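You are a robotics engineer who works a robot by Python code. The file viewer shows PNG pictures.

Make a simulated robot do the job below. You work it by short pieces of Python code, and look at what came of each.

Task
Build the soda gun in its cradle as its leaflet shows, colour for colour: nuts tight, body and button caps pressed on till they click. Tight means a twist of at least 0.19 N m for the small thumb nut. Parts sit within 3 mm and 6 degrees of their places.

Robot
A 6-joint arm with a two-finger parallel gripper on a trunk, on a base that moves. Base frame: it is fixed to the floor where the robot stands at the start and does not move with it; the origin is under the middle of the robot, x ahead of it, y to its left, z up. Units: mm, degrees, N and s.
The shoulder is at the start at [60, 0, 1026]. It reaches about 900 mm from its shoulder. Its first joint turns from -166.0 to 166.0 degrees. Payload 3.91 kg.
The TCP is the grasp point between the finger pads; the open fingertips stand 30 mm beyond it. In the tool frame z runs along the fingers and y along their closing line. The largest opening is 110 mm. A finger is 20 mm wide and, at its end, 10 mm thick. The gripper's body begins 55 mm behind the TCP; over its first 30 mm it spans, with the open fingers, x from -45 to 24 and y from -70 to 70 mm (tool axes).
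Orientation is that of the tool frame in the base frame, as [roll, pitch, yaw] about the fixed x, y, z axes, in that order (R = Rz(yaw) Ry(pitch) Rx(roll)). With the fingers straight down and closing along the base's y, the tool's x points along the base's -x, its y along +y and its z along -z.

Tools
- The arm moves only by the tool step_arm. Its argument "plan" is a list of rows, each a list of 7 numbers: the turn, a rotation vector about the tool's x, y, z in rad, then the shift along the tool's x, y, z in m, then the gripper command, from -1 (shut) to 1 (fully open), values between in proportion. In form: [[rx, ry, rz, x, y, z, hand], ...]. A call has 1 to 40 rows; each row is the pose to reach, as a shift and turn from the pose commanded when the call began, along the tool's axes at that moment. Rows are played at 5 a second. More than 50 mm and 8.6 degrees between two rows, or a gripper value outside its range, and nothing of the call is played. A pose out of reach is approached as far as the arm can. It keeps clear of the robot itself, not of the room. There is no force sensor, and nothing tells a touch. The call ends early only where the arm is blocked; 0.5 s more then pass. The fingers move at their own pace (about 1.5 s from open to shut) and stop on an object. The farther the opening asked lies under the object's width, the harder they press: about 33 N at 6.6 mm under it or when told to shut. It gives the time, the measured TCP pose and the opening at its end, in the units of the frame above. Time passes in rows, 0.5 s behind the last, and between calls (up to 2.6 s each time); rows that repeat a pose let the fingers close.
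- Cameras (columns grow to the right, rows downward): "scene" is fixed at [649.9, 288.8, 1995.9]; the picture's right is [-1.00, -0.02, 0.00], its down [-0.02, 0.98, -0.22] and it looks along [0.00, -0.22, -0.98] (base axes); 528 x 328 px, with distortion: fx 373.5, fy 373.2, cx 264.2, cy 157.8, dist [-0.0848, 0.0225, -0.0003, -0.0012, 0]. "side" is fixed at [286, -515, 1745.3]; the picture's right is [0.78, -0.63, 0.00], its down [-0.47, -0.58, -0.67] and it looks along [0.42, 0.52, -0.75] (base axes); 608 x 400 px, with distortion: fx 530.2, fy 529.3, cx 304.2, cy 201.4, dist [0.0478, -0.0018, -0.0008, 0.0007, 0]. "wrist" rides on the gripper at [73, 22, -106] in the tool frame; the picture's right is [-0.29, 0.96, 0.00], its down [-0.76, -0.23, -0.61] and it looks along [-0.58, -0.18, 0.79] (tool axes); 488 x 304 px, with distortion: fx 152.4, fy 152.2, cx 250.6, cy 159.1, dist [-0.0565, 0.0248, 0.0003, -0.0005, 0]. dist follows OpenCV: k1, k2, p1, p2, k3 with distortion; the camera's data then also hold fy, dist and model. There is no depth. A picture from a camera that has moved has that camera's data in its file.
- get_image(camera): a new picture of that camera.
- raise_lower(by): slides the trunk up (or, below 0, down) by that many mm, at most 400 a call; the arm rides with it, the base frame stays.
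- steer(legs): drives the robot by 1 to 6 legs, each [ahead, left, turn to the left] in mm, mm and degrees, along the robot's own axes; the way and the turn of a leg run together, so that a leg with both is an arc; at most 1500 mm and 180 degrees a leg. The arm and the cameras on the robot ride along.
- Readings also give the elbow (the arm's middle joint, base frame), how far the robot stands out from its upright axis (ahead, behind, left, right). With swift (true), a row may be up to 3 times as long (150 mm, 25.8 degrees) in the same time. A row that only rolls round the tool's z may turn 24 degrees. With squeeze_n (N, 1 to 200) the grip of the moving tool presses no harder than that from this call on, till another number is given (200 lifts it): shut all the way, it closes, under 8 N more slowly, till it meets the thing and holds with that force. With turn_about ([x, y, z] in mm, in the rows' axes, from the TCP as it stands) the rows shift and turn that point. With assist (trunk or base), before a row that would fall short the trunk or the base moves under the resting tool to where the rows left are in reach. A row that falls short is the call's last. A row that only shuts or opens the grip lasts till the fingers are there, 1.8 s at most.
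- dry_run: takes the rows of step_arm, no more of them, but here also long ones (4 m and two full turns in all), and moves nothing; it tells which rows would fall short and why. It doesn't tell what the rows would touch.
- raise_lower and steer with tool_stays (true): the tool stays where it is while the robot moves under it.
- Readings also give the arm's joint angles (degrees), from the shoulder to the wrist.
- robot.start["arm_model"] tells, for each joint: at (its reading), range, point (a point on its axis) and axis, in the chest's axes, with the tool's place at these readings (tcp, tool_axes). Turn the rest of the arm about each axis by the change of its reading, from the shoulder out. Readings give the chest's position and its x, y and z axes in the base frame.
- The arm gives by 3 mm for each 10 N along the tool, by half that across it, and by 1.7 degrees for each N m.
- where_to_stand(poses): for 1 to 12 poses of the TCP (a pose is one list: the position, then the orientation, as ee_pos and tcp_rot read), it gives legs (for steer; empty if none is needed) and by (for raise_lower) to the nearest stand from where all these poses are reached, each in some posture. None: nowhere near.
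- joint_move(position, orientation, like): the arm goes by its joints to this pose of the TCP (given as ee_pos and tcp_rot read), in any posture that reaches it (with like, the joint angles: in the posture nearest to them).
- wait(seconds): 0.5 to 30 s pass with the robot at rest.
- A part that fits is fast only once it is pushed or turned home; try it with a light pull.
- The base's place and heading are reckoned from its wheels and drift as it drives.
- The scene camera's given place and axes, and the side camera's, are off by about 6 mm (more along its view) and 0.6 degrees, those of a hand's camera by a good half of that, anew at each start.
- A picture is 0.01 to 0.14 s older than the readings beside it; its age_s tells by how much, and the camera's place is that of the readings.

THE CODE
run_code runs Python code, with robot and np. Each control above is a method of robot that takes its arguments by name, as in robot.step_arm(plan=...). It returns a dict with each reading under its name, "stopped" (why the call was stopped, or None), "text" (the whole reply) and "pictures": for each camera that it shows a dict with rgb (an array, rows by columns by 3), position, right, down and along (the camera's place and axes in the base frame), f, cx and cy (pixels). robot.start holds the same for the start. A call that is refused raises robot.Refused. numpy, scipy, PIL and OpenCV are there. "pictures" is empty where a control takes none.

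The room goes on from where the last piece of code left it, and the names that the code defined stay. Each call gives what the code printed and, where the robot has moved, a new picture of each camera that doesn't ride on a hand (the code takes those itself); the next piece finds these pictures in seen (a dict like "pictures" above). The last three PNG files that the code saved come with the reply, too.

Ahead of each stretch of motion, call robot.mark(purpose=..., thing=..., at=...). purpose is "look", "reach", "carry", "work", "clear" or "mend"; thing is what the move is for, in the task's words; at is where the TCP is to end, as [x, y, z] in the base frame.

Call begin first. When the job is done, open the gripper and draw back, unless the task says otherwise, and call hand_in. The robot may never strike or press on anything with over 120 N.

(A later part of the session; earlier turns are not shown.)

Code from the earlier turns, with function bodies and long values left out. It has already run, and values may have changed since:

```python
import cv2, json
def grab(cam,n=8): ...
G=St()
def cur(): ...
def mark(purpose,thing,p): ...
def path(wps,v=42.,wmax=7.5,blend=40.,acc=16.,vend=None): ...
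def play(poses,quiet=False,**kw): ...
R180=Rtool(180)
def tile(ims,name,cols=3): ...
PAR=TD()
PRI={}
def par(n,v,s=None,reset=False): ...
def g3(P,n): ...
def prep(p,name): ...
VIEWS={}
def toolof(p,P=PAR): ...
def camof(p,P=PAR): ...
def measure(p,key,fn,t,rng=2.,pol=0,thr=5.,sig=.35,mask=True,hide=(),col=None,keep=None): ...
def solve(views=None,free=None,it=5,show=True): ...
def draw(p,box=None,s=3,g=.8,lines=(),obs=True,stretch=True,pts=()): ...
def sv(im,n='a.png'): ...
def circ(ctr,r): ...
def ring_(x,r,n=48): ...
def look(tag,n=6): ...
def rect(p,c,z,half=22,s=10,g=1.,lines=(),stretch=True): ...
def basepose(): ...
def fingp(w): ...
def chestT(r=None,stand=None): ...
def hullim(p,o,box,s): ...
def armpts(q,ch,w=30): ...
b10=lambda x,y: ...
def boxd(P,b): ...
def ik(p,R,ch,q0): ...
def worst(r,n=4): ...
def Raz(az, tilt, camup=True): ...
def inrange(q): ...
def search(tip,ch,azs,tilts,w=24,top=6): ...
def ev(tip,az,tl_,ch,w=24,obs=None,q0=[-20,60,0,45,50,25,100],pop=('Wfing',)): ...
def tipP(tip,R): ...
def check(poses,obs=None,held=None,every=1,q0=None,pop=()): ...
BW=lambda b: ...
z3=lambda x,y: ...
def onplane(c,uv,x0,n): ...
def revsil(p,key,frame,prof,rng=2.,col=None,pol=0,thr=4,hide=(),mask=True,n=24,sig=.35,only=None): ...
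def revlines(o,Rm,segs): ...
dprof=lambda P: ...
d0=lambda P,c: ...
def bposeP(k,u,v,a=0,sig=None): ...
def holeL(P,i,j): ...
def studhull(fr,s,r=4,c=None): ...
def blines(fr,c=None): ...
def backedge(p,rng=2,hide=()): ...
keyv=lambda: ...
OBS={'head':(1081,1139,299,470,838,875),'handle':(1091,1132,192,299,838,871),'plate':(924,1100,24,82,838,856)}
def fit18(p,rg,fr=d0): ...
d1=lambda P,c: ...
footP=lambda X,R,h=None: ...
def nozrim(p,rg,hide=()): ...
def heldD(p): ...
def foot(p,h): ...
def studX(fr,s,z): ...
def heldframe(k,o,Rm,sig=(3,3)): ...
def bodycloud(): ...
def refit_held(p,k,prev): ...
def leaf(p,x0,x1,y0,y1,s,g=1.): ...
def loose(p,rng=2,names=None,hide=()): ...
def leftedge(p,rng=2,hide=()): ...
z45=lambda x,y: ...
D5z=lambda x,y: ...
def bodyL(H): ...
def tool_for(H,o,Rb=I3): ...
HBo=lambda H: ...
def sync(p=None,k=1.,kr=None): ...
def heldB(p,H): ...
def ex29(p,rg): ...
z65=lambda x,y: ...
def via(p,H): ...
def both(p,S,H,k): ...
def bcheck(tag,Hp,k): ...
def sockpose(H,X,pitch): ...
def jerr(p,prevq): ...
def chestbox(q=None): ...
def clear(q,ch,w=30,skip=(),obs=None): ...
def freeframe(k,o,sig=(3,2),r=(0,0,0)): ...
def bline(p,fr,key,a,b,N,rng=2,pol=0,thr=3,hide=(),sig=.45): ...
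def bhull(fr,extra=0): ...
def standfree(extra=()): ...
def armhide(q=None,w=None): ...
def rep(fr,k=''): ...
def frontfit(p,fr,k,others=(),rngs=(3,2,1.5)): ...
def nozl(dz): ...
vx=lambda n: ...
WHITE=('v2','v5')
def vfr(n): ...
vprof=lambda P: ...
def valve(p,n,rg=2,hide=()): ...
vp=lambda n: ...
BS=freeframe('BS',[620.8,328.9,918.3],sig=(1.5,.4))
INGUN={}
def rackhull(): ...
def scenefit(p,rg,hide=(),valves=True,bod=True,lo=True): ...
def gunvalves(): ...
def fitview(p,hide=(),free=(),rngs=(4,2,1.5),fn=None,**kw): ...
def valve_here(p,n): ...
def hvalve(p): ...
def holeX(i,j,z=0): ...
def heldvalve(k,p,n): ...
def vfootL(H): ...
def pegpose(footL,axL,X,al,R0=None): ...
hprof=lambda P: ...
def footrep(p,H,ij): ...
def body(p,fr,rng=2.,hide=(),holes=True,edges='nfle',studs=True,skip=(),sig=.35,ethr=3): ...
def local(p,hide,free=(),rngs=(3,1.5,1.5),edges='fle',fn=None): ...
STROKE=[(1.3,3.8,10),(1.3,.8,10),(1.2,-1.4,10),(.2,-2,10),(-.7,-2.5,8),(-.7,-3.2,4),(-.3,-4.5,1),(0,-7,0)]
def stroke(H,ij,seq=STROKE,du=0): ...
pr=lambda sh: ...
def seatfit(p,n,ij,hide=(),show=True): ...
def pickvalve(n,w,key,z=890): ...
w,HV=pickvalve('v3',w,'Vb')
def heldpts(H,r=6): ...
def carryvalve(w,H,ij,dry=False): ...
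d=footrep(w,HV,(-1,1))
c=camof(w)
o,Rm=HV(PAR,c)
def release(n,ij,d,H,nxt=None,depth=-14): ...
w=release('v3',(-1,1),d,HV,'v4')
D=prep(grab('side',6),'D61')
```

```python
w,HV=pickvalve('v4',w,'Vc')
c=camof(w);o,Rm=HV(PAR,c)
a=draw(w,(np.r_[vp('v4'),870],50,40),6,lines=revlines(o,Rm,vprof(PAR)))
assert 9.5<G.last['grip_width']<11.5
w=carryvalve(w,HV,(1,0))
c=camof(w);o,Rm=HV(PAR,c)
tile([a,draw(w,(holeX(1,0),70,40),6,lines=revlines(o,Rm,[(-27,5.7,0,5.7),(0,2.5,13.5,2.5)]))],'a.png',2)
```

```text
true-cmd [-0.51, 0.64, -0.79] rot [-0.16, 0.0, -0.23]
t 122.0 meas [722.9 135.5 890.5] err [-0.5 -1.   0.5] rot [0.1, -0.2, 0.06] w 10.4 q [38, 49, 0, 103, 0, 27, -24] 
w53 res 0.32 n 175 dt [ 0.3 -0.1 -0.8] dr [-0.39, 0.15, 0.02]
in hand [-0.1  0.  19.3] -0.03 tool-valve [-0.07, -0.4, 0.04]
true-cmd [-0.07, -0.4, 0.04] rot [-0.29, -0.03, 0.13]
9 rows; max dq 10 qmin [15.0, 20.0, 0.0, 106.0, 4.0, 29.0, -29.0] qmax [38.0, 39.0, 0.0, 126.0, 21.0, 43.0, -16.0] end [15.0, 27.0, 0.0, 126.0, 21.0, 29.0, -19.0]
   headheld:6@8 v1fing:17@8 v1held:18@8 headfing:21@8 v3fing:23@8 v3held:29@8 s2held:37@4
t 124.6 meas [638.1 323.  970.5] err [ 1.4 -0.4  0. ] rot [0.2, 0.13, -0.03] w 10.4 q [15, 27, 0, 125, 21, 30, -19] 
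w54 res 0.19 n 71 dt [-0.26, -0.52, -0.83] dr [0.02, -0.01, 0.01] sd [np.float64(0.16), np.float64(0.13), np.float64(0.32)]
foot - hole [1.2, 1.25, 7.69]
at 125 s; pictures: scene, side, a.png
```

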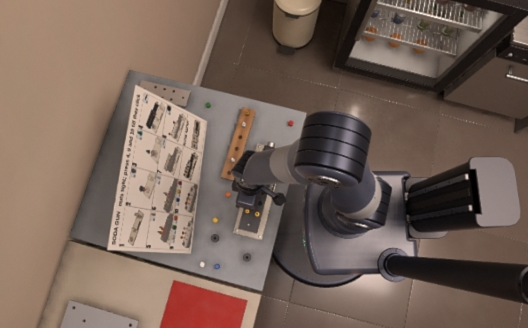

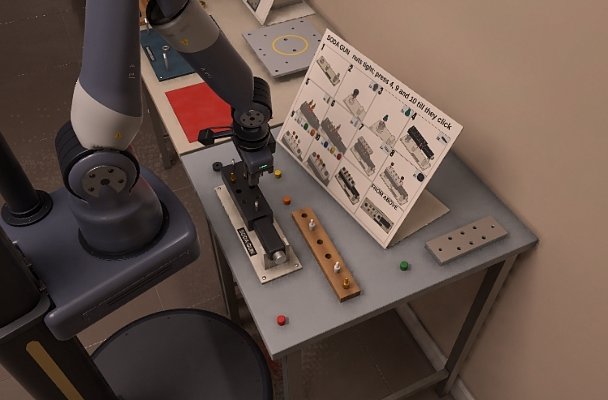

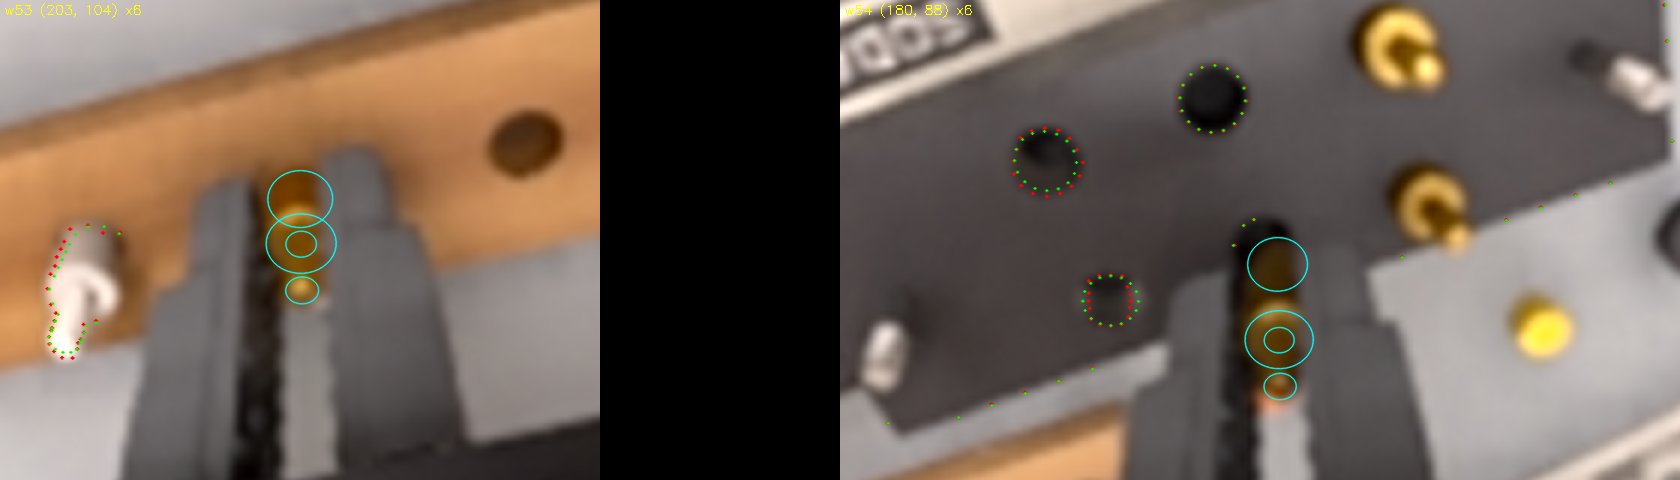

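```python
def dip(w,H,ij,seq=STROKE):
    sync(w,k=1,kr=.5);play(stroke(H,ij,seq))
    w=look('in');local(w,lambda:hvalve(w));d=footrep(w,H,ij)
    c=camof(w);o,Rm=H(PAR,c)
    sv(draw(w,(holeX(*ij),60,45),6,lines=revlines(o,Rm,[(0,5.7,0,5.7),(0,2.5,13.5,2.5)])));return w,d
w,d=dip(w,HV,(1,0))
```

```text
true-cmd [1.28, -0.17, -0.34] rot [0.19, 0.12, 0.01]
t 126.6 meas [634.6 329.6 956.6] err [-2.1 -0.5  0.4] rot [0.4, -0.47, -0.04] w 10.4 q [6, 29, 0, 126, 0, 25, 8] 
w55 res 0.21 n 63 dt [1.51, 0.35, -0.47] dr [-0.0, -0.0, -0.07] sd [np.float64(0.14), np.float64(0.12), np.float64(0.25)]
foot - hole [-0.06, 0.36, -6.97]
at 127 s; pictures: scene, side, a.png
```

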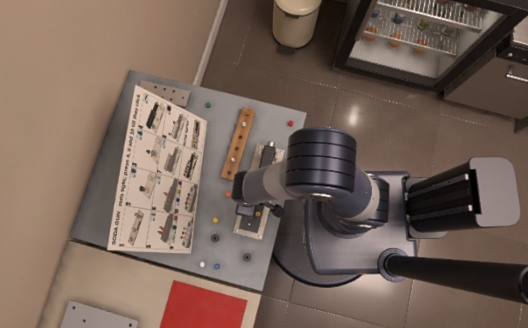

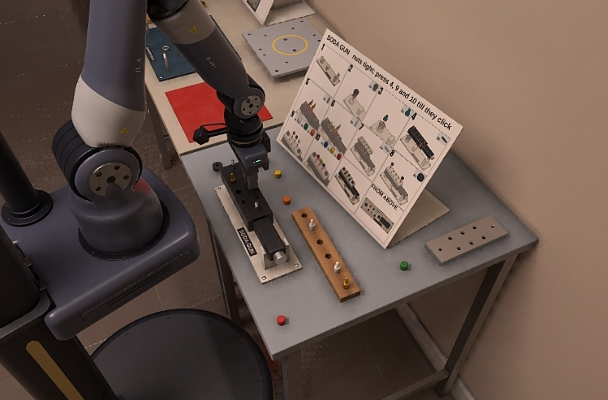

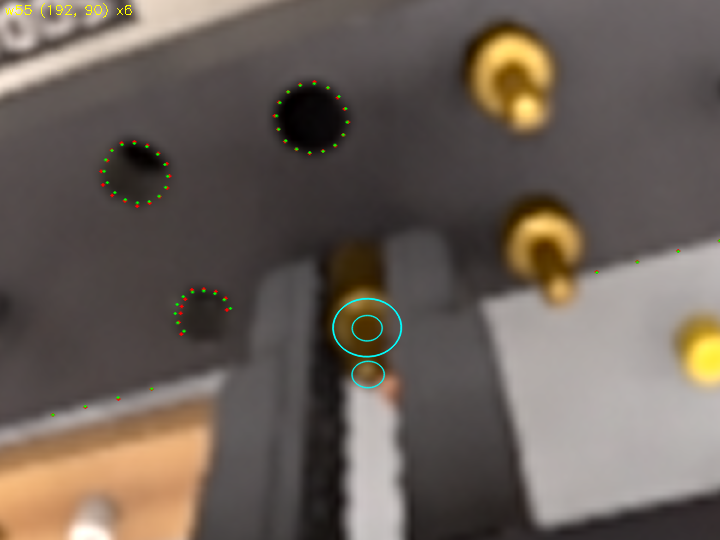

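```python
w=release('v4',(1,0),d,HV,'v6')
sv(draw(w,(np.r_[vp('v6'),870],70,50),5))
D=prep(grab('side',6),'D62');sv(draw(D,(holeX(0,0,5),36,30),10),'b.png')
```

```text
t 127.3 meas [634.7 331.2 949.4] err [-2.   1.2  0. ] rot [0.3, -0.47, 0.06] w 18.4 q [6, 31, 0, 126, 0, 23, 8] 
11 rows; max dq 7 qmin [7.0, 24.0, 0.0, 96.0, 0.0, 30.0, -34.0] qmax [48.0, 47.0, 0.0, 125.0, 0.0, 39.0, 8.0] end [48.0, 47.0, 0.0, 96.0, 0.0, 37.0, -34.0]
   v4fing:9@0 v1fing:12@0 v3fing:20@0 s2fing:22@1 headfing:31@0 rackfing:39@10 s1fing:46@0
t 130.1 meas [718.7  55.9 922.2] err [-3.   0.1 -2.8] rot [0.3, -0.2, -0.14] w 23.6 q [49, 47, 0, 97, 1, 36, -34] 
w56 res 0.43 n 130 dt [-0.6 -0.9  1.3] dr [-0.13, 0.07, 0.12]
v6 [721.6, 55.28] shift [-0.13, -0.5]
tool - target [-2.9 -0.5 -1.6]
at 130 s; pictures: scene, side, a.png, b.png
```

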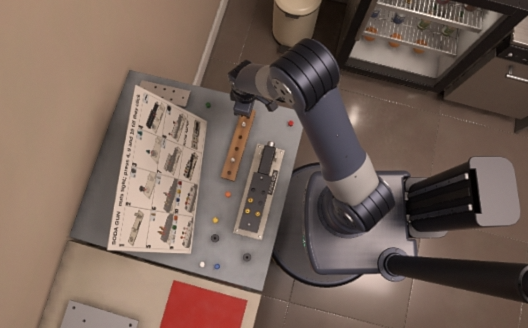

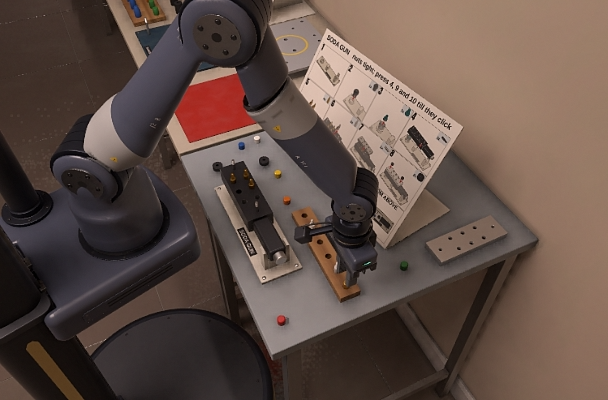

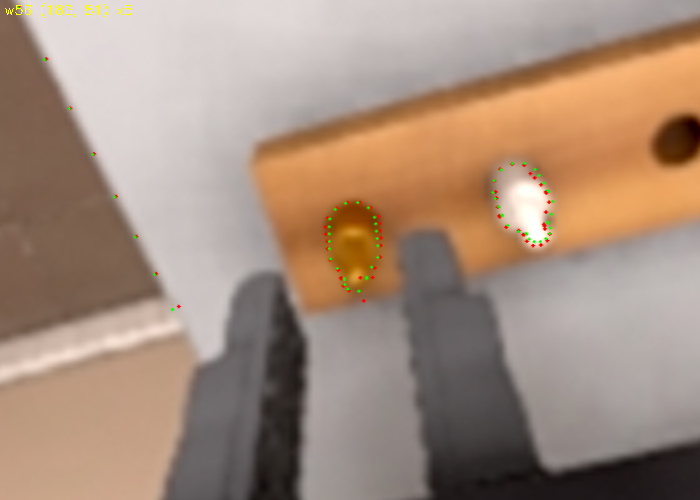

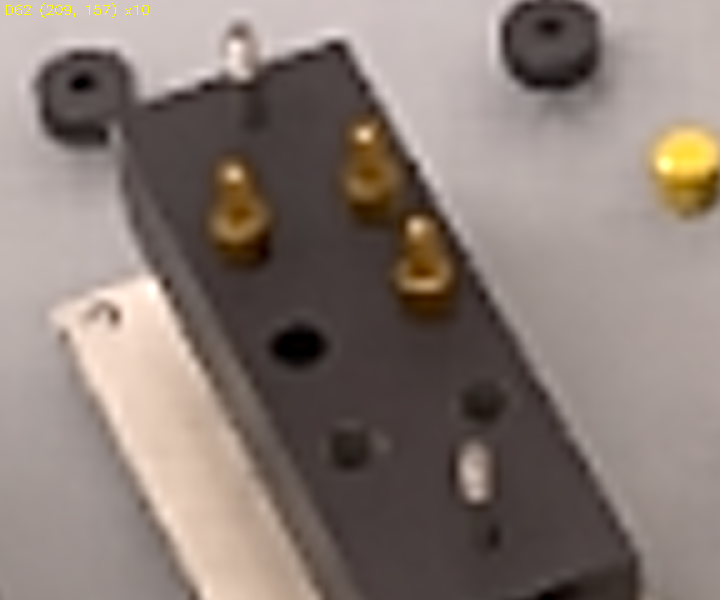

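```python
w,HV=pickvalve('v6',w,'Vd')
c=camof(w);o,Rm=HV(PAR,c)
a=draw(w,(np.r_[vp('v6'),870],50,40),6,lines=revlines(o,Rm,vprof(PAR)));sv(a)
assert 9.5<G.last['grip_width']<11.5
w6=w
w=carryvalve(w,HV,(-1,0))
c=camof(w);o,Rm=HV(PAR,c)
tile([a,draw(w,(holeX(-1,0),70,40),6,lines=revlines(o,Rm,[(-27,5.7,0,5.7),(0,2.5,13.5,2.5)]))],'a.png',2)
```

```text
true-cmd [-3.02, -0.98, -1.59] rot [0.16, -0.2, 0.02]
t 132.2 meas [720.7  57.8 891. ] err [-0.9  2.6  1. ] rot [0.3, -0.3, -0.14] w 10.5 q [49, 52, 0, 96, 1, 32, -34] 
w57 res 0.49 n 118 dt [-0.4 -1.3  0.6] dr [-0.2, 0.12, -0.08]
in hand [-0.8  0.  20.7] -0.14 tool-valve [-0.83, 0.7, 1.46]
true-cmd [-0.83, 0.7, 1.46] rot [0.09, -0.14, -0.13]
11 rows; max dq 10 qmin [15.0, 16.0, 0.0, 100.0, 3.0, 27.0, -38.0] qmax [48.0, 42.0, 0.0, 131.0, 23.0, 45.0, -17.0] end [15.0, 24.0, 0.0, 131.0, 23.0, 27.0, -21.0]
   headheld:6@10 v4fing:15@10 v3fing:18@10 v4held:19@9 v3held:19@10 s2held:20@5 v1fing:22@10
t 135.8 meas [606.3 323.3 971.3] err [ 0.4  0.1 -0.6] rot [-0.2, 0.04, 0.09] w 10.5 q [15, 24, 0, 131, 22, 27, -20] 
w58 res 0.34 n 32 dt [0.77, 1.06, -0.21] dr [0.04, -0.01, -0.04] sd [np.float64(0.28), np.float64(0.19), np.float64(0.45)]
foot - hole [1.18, 2.48, 6.68]
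at 136 s; pictures: scene, side, a.png
```

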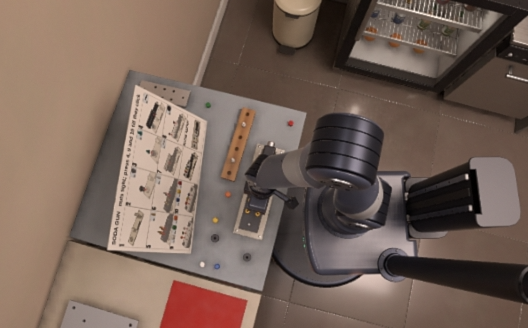

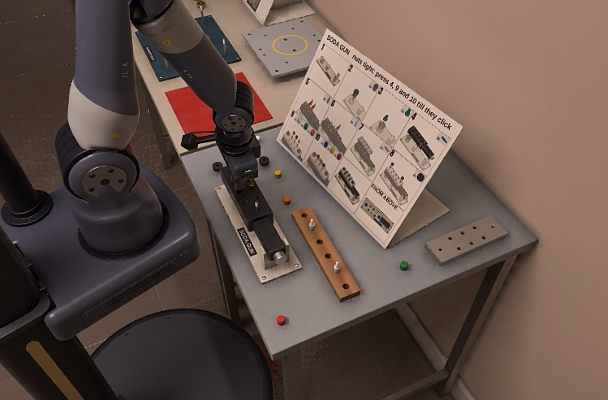

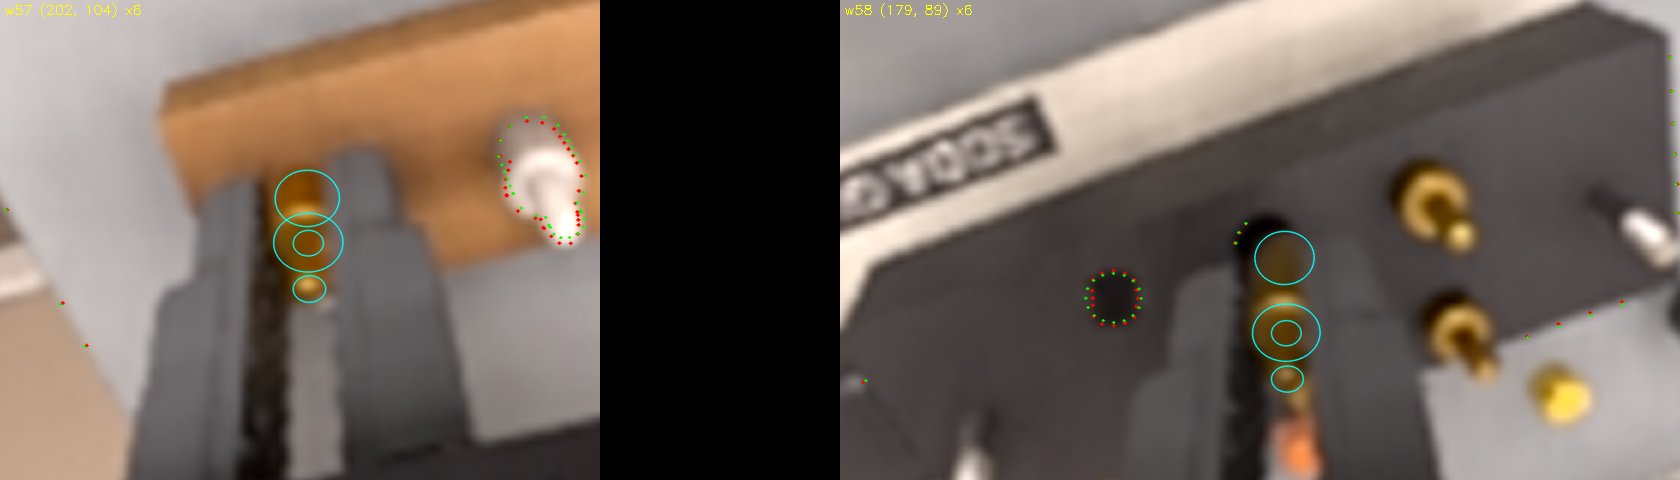

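```python
par('g_sh',8.8,1.,True);par('g_r',5.7,.5,True);par('g_sr',2.5,.5,True);par('g_top',22.3,1.,True)
def gvalves(p,rg,hide=(),names=None):
    for n,ij in INGUN.items():
        if names is not None and n not in names: continue
        if n in WHITE: continue
        fr=lambda P,c,ij=ij:(lambda o,Rm:(o+Rm@holeL(P,*ij),Rm))(*BS(P,c))
        pf=lambda P:[(4,P['g_r'],P['g_sh'],P['g_r']),(P['g_sh'],P['g_sr'],P['g_top'],P['g_sr'])]
        oth=[h for m,h in zip(INGUN,gunvalves()) if m!=n]
        revsil(p,'G'+n,fr,pf,min(rg,2),[1,.3,-1.3],thr=3,hide=list(hide)+oth,n=16,sig=.45)
        p['obs'].pop('G'+n+'_00',None)
keep=dict(INGUN)
for nm,ns in(('w54',['v1','v3']),('w55',['v1','v3'])):
    p=VIEWS[nm]
    for it in range(2):
        gvalves(p,1.5,hvalve(p),ns)
for it in range(2):
    solve(['w54','w55'],lambda a:a.startswith('g_'),show=True)
    for nm in('w54','w55'): gvalves(VIEWS[nm],1.5,hvalve(VIEWS[nm]),['v1','v3'])
print({k:round(PAR[k],2) for k in('g_sh','g_r','g_sr','g_top')})
local(w,lambda:hvalve(w),fn=lambda p,rg:gvalves(p,rg,hvalve(p)),edges='nfle');footrep(w,HV,(-1,0))
tile([draw(VIEWS['w55'],(holeX(0,1),40,40),8),draw(w,(holeX(-1,0),100,50),6)],'a.png',1)
```

```text
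w54:0.17/105 w55:0.22/100
w54:0.17/106 w55:0.21/102
{'g_sh': np.float64(10.01), 'g_r': np.float64(5.9), 'g_sr': np.float64(2.22), 'g_top': np.float64(23.47)}
w58 res 0.21 n 82 dt [1.04, 0.82, -0.64] dr [0.08, -0.02, -0.02] sd [np.float64(0.22), np.float64(0.13), np.float64(0.38)]
foot - hole [1.46, 2.28, 6.25]
at 136 s; pictures: a.png
```

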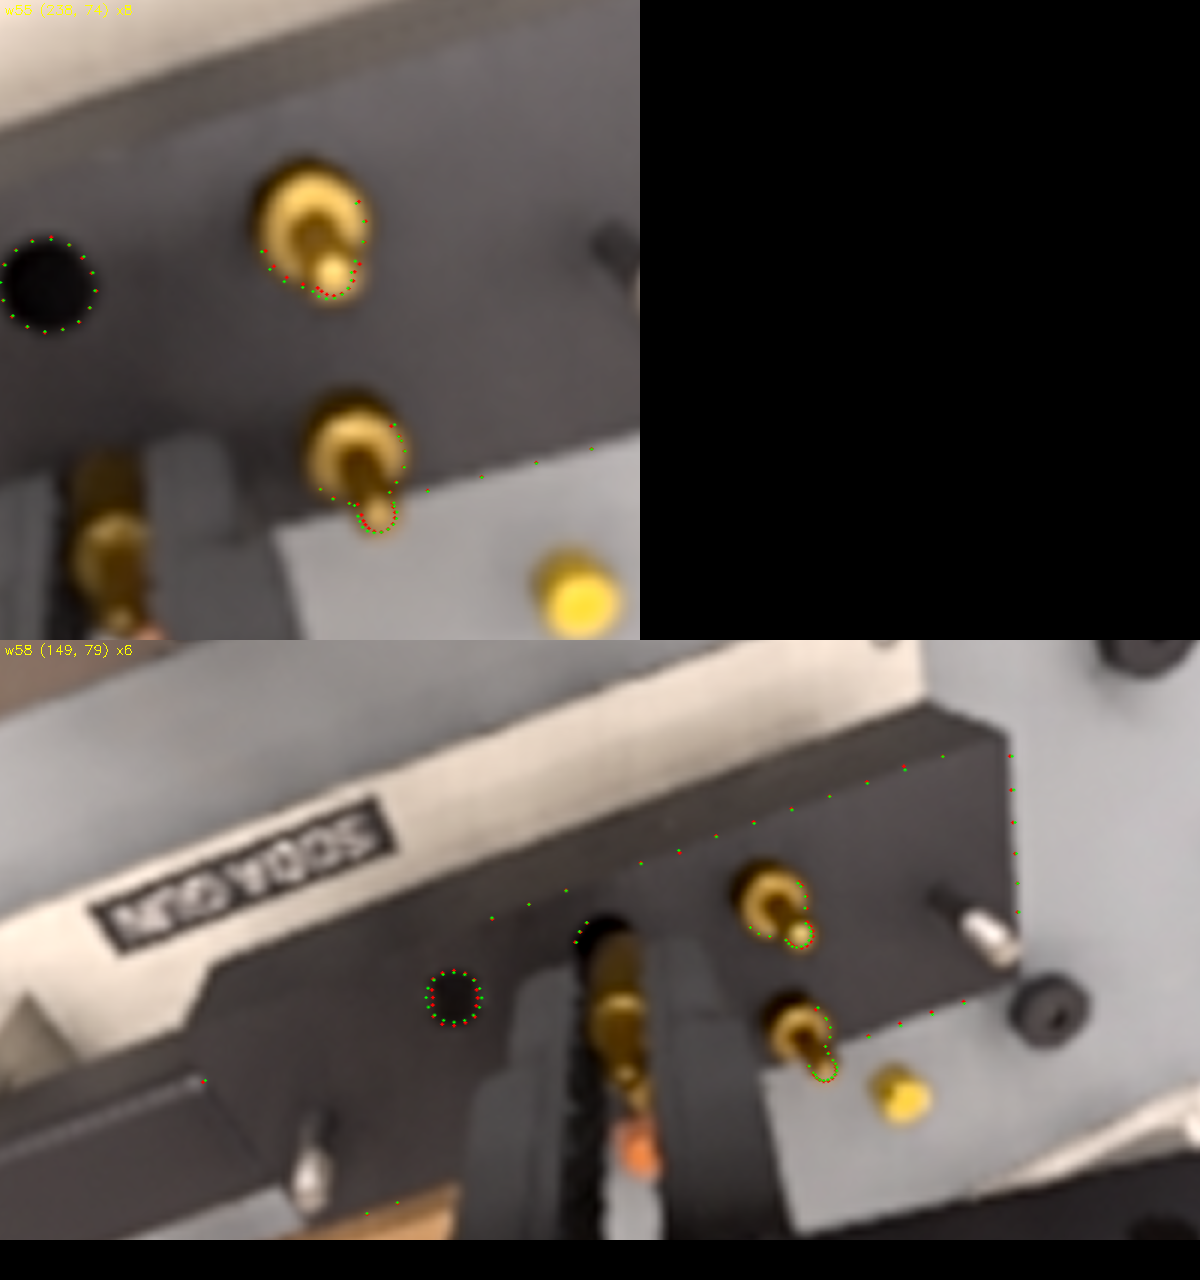

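```python
def loc(w,hide=None,**k): 
    hide=hide or (lambda:hvalve(w))
    local(w,hide,fn=lambda p,rg:gvalves(p,rg,hide()),edges='nfle',**k)
def dip(w,H,ij,seq=STROKE):
    sync(w,k=1,kr=.5);play(stroke(H,ij,seq))
    w=look('in');loc(w);d=footrep(w,H,ij)
    c=camof(w);o,Rm=H(PAR,c)
    sv(draw(w,(holeX(*ij),60,45),6,lines=revlines(o,Rm,[(0,5.7,0,5.7),(0,2.5,13.5,2.5)])));return w,d
w,d=dip(w,HV,(-1,0))
```

```text
true-cmd [1.46, 1.06, -1.74] rot [-0.07, 0.02, 0.04]
t 137.8 meas [605.1 328.8 958.1] err [-0.7 -1.3  0.4] rot [0.4, -0.16, -0.34] w 10.5 q [6, 26, 0, 131, 1, 22, 9] 
w59 res 0.29 n 84 dt [0.96, 0.1, -0.78] dr [0.04, -0.02, 0.05] sd [np.float64(0.23), np.float64(0.1), np.float64(0.33)]
foot - hole [0.78, -0.3, -6.49]
at 138 s; pictures: scene, side, a.png
```

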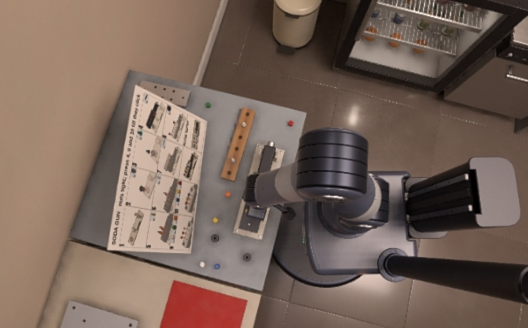

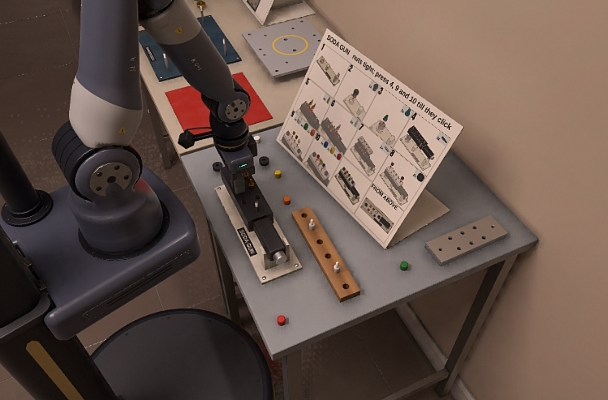

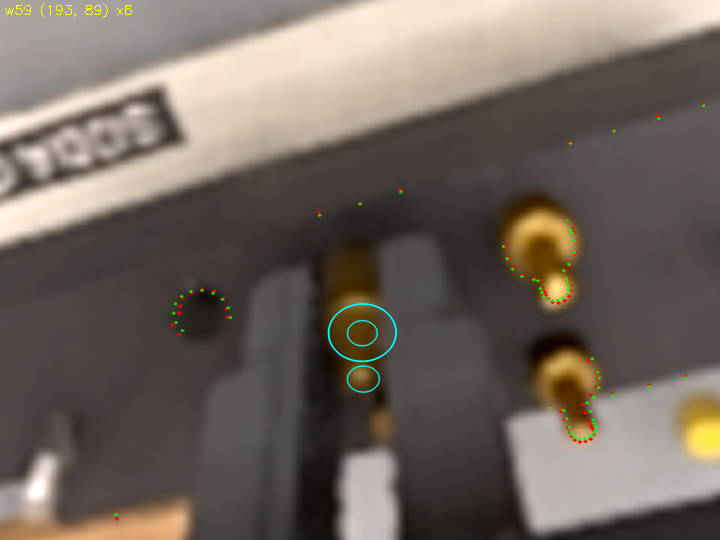

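```python
w=release('v6',(-1,0),d,HV,'v2')
sv(draw(w,(np.r_[vp('v2'),870],70,50),5))
D=prep(grab('side',6),'D63');sv(draw(D,(holeX(0,0,5),36,30),10),'b.png')
ims=[rect(VIEWS[n],holeX(0,-1)[:2],917,(26,14),12,g=.6,lines=[]) for n in('w46','w47','w50','w51','w54','w55','w58')]
tile(ims,'c.png',7) if False else tile(ims[:6],'c.png',6) if False else tile(ims[1:],'c.png',6) if False else tile([cv2.resize(i,None,fx=.8,fy=.8) for i in ims],'c.png',7)
```

```text
t 138.5 meas [603.8 330.1 953.6] err [-1.7 -0.2  3.4] rot [0.4, -0.16, -0.24] w 18.4 q [6, 28, 0, 131, 1, 21, 9] 
8 rows; max dq 8 qmin [6.0, 21.0, 0.0, 108.0, -0.0, 28.0, -12.0] qmax [27.0, 42.0, 0.0, 130.0, 0.0, 35.0, 9.0] end [27.0, 42.0, 0.0, 108.0, 0.0, 30.0, -12.0]
   v6fing:10@0 v3fing:13@0 v4fing:17@0 v1fing:17@0 s2fing:27@2 headfing:32@0 rackfing:39@7
t 141.0 meas [724.5 215.2 926.1] err [-0.5 -1.6  1.1] rot [0.1, -0.1, -0.24] w 23.3 q [27, 42, 0, 108, 0, 30, -12] 
w60 res 0.47 n 231 dt [ 0.9  0.2 -0.2] dr [-0.22, 0.17, 0.05]
v2 [725.04, 216.48] shift [0.01, -0.34]
tool - target [ 0.7 -1.5  1.4]
at 141 s; pictures: scene, side, a.png, b.png, c.png
```

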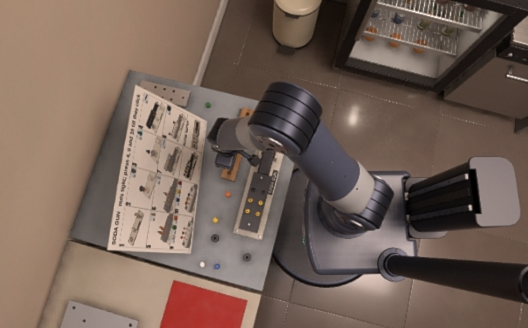

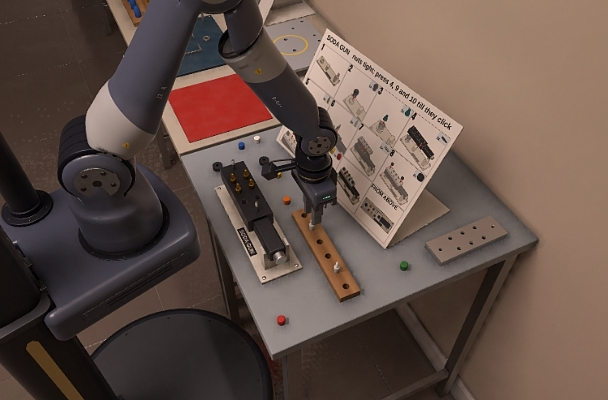

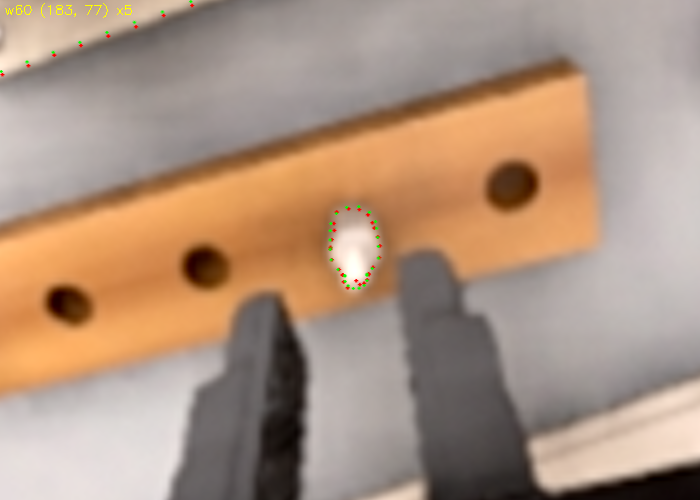

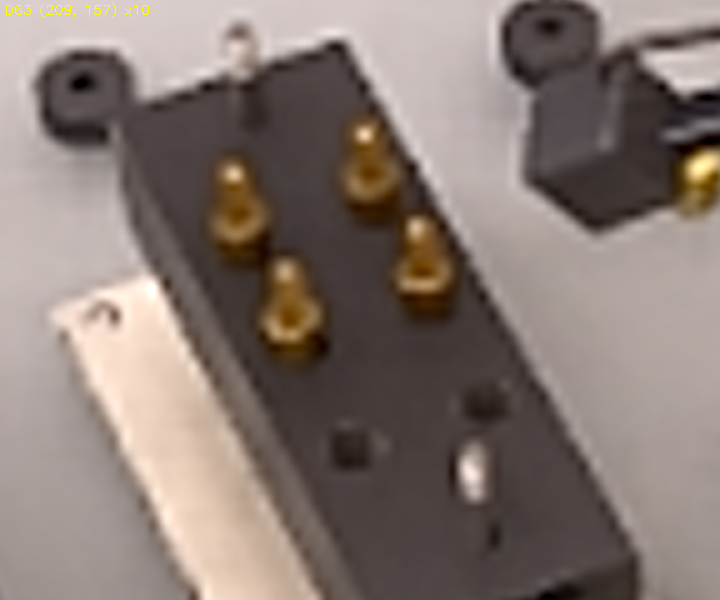

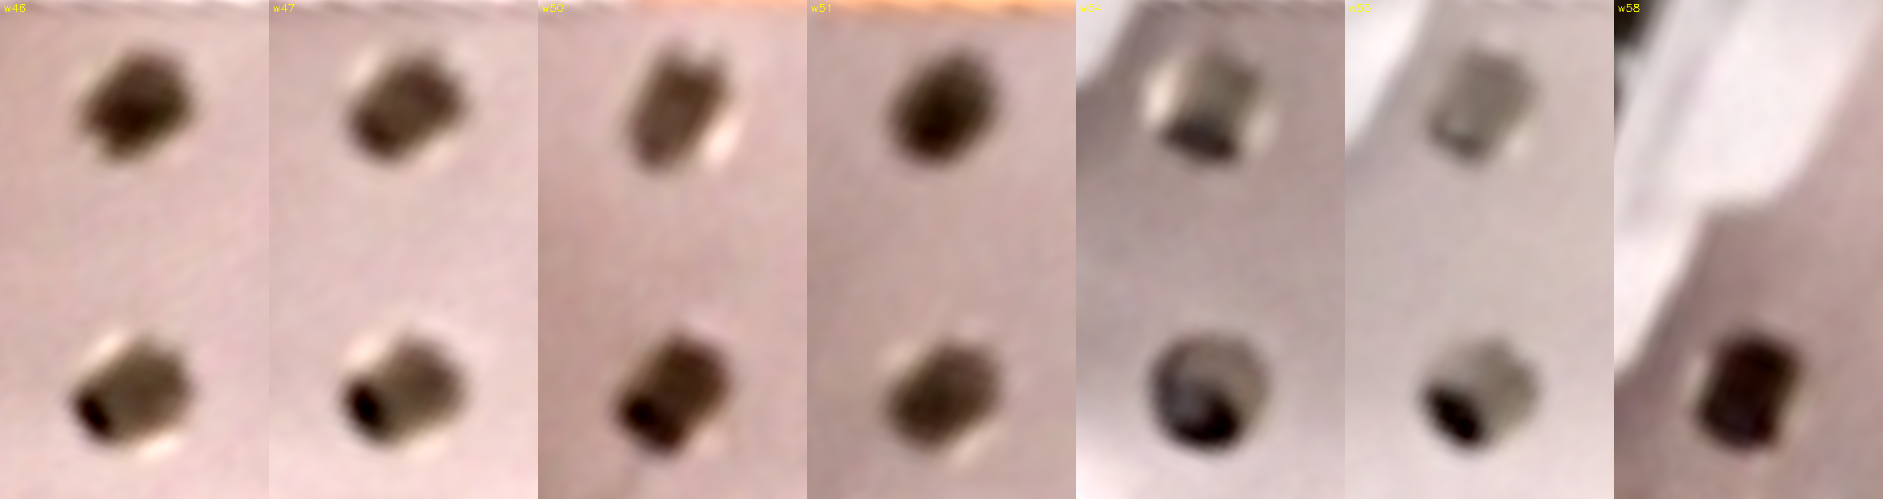

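```python
w,HV=pickvalve('v2',w,'Ve')
c=camof(w);o,Rm=HV(PAR,c)
a=draw(w,(np.r_[vp('v2'),870],50,40),6,lines=revlines(o,Rm,vprof(PAR)))
tile([a,draw(VIEWS['w53'],(np.r_[vp('v4'),870],50,40),6)],'a.png',2)
```

```text
true-cmd [0.69, -1.81, 1.43] rot [-0.08, 0.01, -0.08]
t 142.6 meas [725.7 216.9 890.3] err [0.6 0.4 0.3] rot [0.1, -0.0, -0.24] w 10.7 q [27, 48, 0, 108, 0, 25, -12] 
w61 res 0.70 n 149 dt [ 0.2 -0.8 -0.7] dr [-0.07, 0.0, 0.18]
in hand [ 0.1  0.  19.3] -0.02 tool-valve [0.06, -1.23, 0.09]
at 143 s; pictures: scene, side, a.png
```

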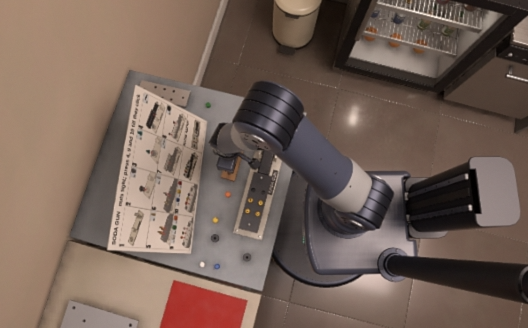

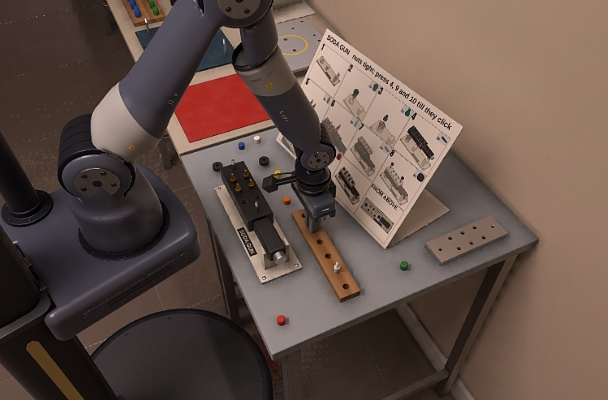

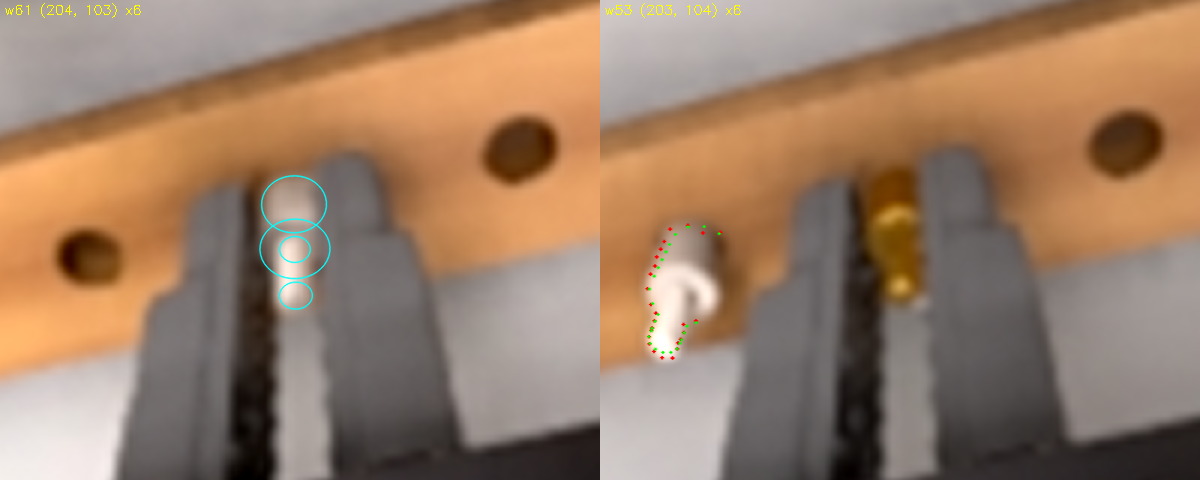

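```python
def carryvalve(w,H,ij):
    sync(w,k=.5,kr=.3);x,R=cur()
    ph,Rh=pegpose(*vfootL(H),holeX(*ij,8)+[0,1.3,0],10)
    a=x+[0,0,45];b=ph+[0,-3,38];m=a+(b-a)*.35;m[2]=1003
    ps=path([(a,R,0),(m,Rh,0),(b,Rh,0),(ph,Rh,0)],vend=11)
    check(ps[2:]+stroke(H,ij),held=heldpts(H),pop=('headheld',))
    mark('carry',('white' if G.cur in WHITE else 'brass')+' valve',pegpose(*vfootL(H),holeX(*ij,-13),0)[0])
    play(ps)
    w=look('hover hole');loc(w);footrep(w,H,ij);return w
w=carryvalve(w,HV,(1,-1))
c=camof(w);o,Rm=HV(PAR,c)
sv(draw(w,(holeX(1,-1),100,55),6,lines=revlines(o,Rm,[(-27,5.7,0,5.7),(0,2.5,13.5,2.5)])))
```

```text
true-cmd [0.06, -1.23, 0.09] rot [0.06, -0.02, 0.08]
15 rows; max dq 12 qmin [13.0, 21.0, 0.0, 110.0, 0.0, 25.0, -26.0] qmax [29.0, 36.0, 0.0, 126.0, 21.0, 41.0, 2.0] end [13.0, 29.0, 0.0, 126.0, 0.0, 25.0, 2.0]
   headfing:8@14 v4fing:10@14 s2fing:11@10 v6fing:17@14 v4held:19@8 s2held:27@11 blockheld:28@14
t 144.8 meas [635.1 293.9 972. ] err [-1.7  2.6  1.6] rot [0.0, 0.02, -0.13] w 10.7 q [22, 27, 0, 126, 20, 30, -24] 
w62 res 0.15 n 130 dt [1.61, -0.85, -0.9] dr [0.06, -0.03, 0.01] sd [np.float64(0.15), np.float64(0.12), np.float64(0.27)]
foot - hole [-0.58, 2.65, 8.79]
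at 145 s; pictures: scene, side, a.png
```

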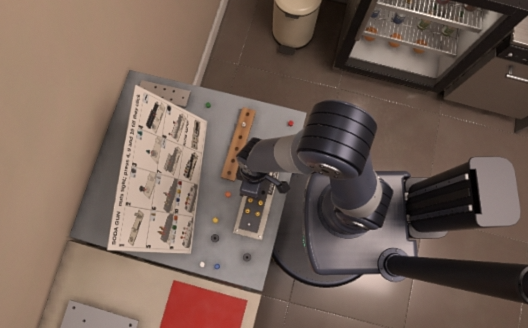

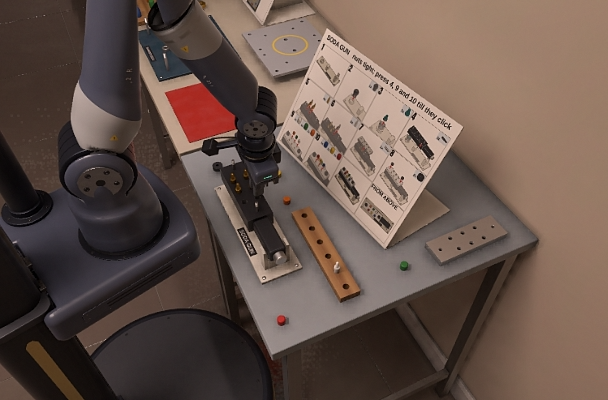

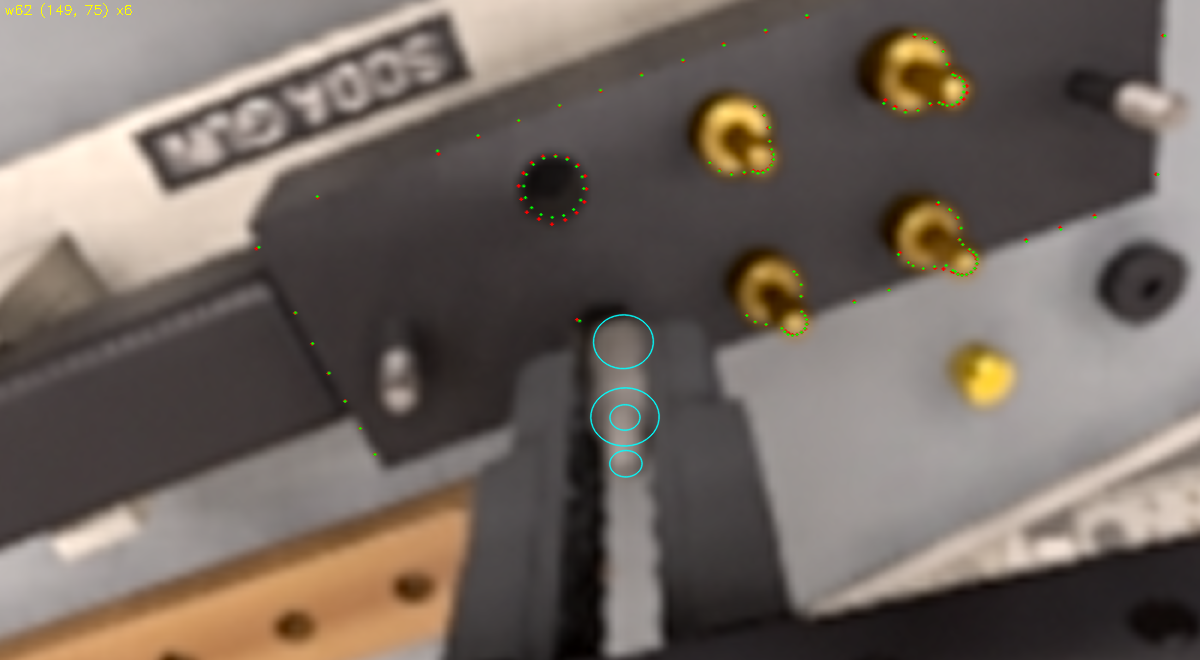

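```python
PAR['b_hr3']=5.85
w,d=dip(w,HV,(1,-1))
```

```text
true-cmd [-0.61, 1.37, 0.78] rot [0.02, 0.01, -0.08]
t 146.7 meas [635.2 298.  957.2] err [-1.6 -0.1  1.1] rot [0.2, 0.02, -0.14] w 10.7 q [13, 29, 0, 126, 0, 25, 1] 
w63 res 0.16 n 126 dt [1.18, -0.25, -1.74] dr [0.15, -0.05, -0.09] sd [np.float64(0.13), np.float64(0.08), np.float64(0.24)]
foot - hole [-0.05, 0.08, -7.93]
at 147 s; pictures: scene, side, a.png
```

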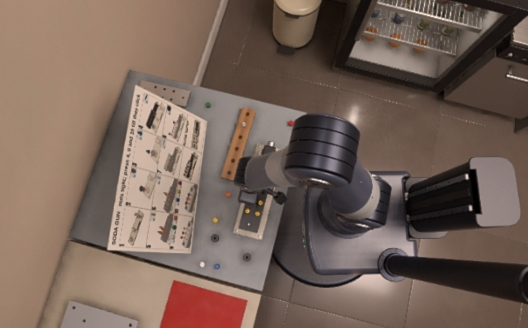

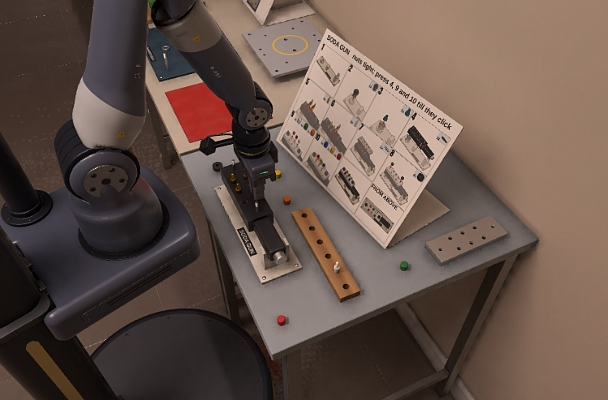

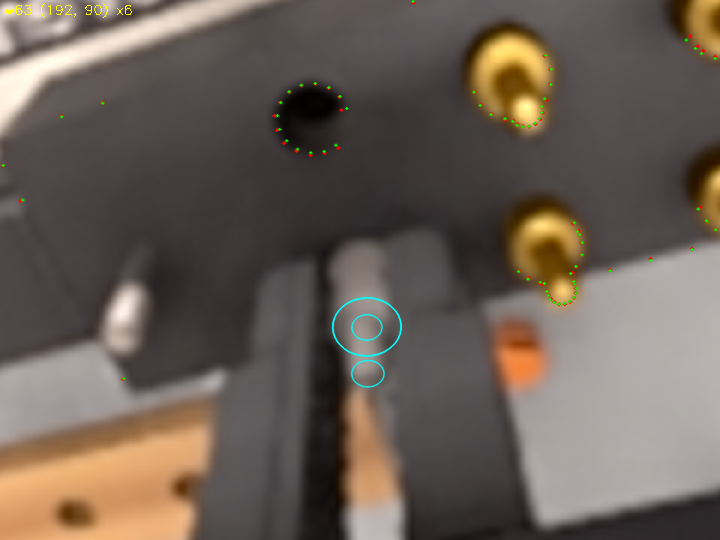

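```python
w=release('v2',(1,-1),d,HV,'v5')
sv(draw(w,(np.r_[vp('v5'),870],90,60),5))
D=prep(grab('side',6),'D64');sv(draw(D,(holeX(0,0,5),36,30),10),'b.png')
```

```text
t 147.3 meas [634.8 297.9 950. ] err [-2.  -0.1 -0.2] rot [0.2, -0.08, -0.14] w 18.7 q [13, 30, 0, 126, 1, 24, 1] 
9 rows; max dq 7 qmin [14.0, 24.0, 0.0, 101.0, 0.0, 31.0, -29.0] qmax [44.0, 45.0, 0.0, 125.0, 0.0, 38.0, 1.0] end [44.0, 45.0, 0.0, 101.0, 0.0, 34.0, -29.0]
   v2fing:11@0 s2fing:13@0 v4fing:14@0 v6fing:21@0 headfing:33@0 rackfing:39@8 v1fing:42@0
t 149.7 meas [722.7  95.6 923. ] err [ 0.3 -0.9 -2. ] rot [0.3, -0.0, -0.04] w 23.7 q [44, 45, 0, 100, 0, 34, -29] 
w64 res 0.31 n 100 dt [-0.2 -0.9  0.1] dr [-0.24, -0.01, 0.04]
v5 [722.6, 95.79] shift [0.15, -0.74]
tool - target [-0.4 -0.9 -1.2]
at 150 s; pictures: scene, side, a.png, b.png
```

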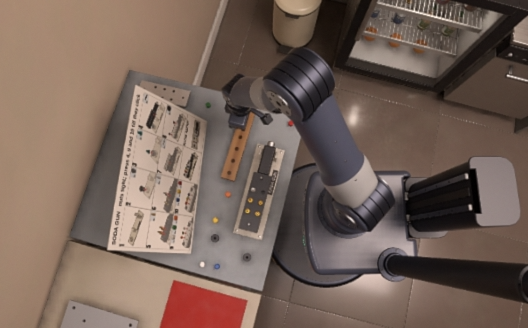

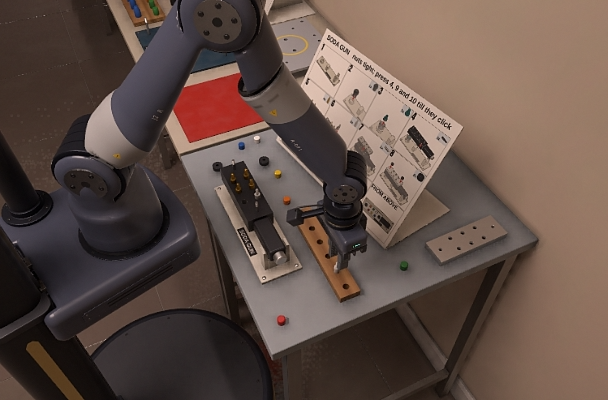

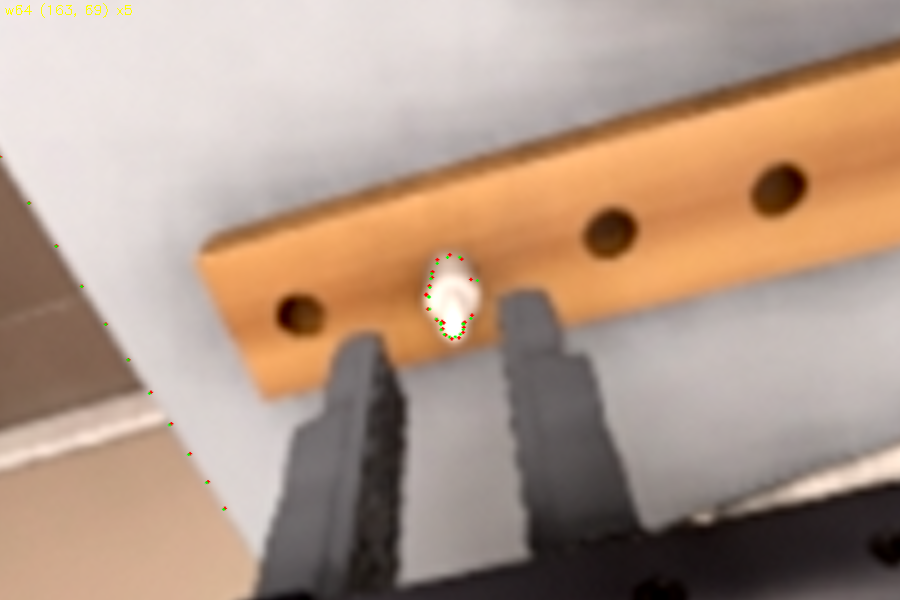

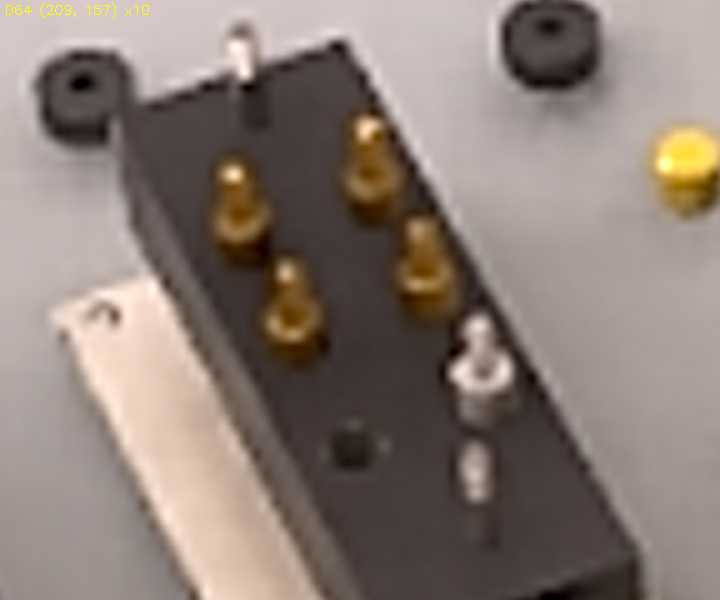

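```python
w64=w
w,HV=pickvalve('v5',w,'Vf')
par('rk_r',5.9,1,True)
def rackholes(p,ns,rg=2):
    for n in ns:
        if 'rh'+n+'u' not in PAR: par('rh'+n+'u',vp(n)[0],1.5);par('rh'+n+'v',vp(n)[1],1.5)
        measure(p,'rh'+n,circ(lambda P,n=n:[P['rh'+n+'u'],P['rh'+n+'v'],P['rk_z']],lambda P:P['rk_r']),np.linspace(0,6.283,16,endpoint=False),rg,1,3,.22)
for it in range(2):
    rackholes(w64,['v6','v4','v3','v2']);solve([w64],lambda a:a.startswith(('rhv','rk_r')),show=False)
print({k:round(v,2) for k,v in PAR.items() if k.startswith(('rhv','rk_r'))},vp('v5'))
q=w;old=q['obs'];q['obs']={}
for k in'xyz':PRI[q['name']+'t'+k]=(0,1.5)
for it in range(3):
    rackholes(q,['v6','v4','v3','v2']);solve([q],lambda a:a.startswith((q['name']+'t',q['name']+'r')),show=False)
HV=heldvalve('Vf',w,'v5');print(g3(PAR,'Vf'),PAR['Vfb'],g3(PAR,q['name']+'t'))
c=camof(w);o,Rm=HV(PAR,c)
sv(draw(w,(np.r_[vp('v5'),870],90,40),6,lines=revlines(o,Rm,vprof(PAR))))
```

```text
true-cmd [-0.22, -1.62, -1.25] rot [0.04, -0.04, 0.04]
t 151.9 meas [721.4  96.5 890.3] err [-1.2  0.7  0.3] rot [0.2, 0.1, -0.04] w 10.3 q [44, 50, 0, 100, 0, 30, -29] 
w65 res 0.12 n 38 dt [ 0.2 -2.  -0.2] dr [-0.07, -0.07, 0.04]
in hand [-1.1  0.  18.9] -0.01 tool-valve [-1.13, -0.61, -0.36]
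{'rk_r': np.float64(6.32), 'rhv6u': np.float64(721.94), 'rhv6v': np.float64(54.99), 'rhv4u': np.float64(723.5), 'rhv4v': np.float64(135.77), 'rhv3u': np.float64(724.25), 'rhv3v': np.float64(176.03), 'rhv2u': np.float64(725.16), 'rhv2v': np.float64(216.35)} [722.6  95.8]
[-0.7  0.  18.7] 0.05879553244562351 [ 0.6 -1.5 -0.4]
at 152 s; pictures: scene, side, a.png
```

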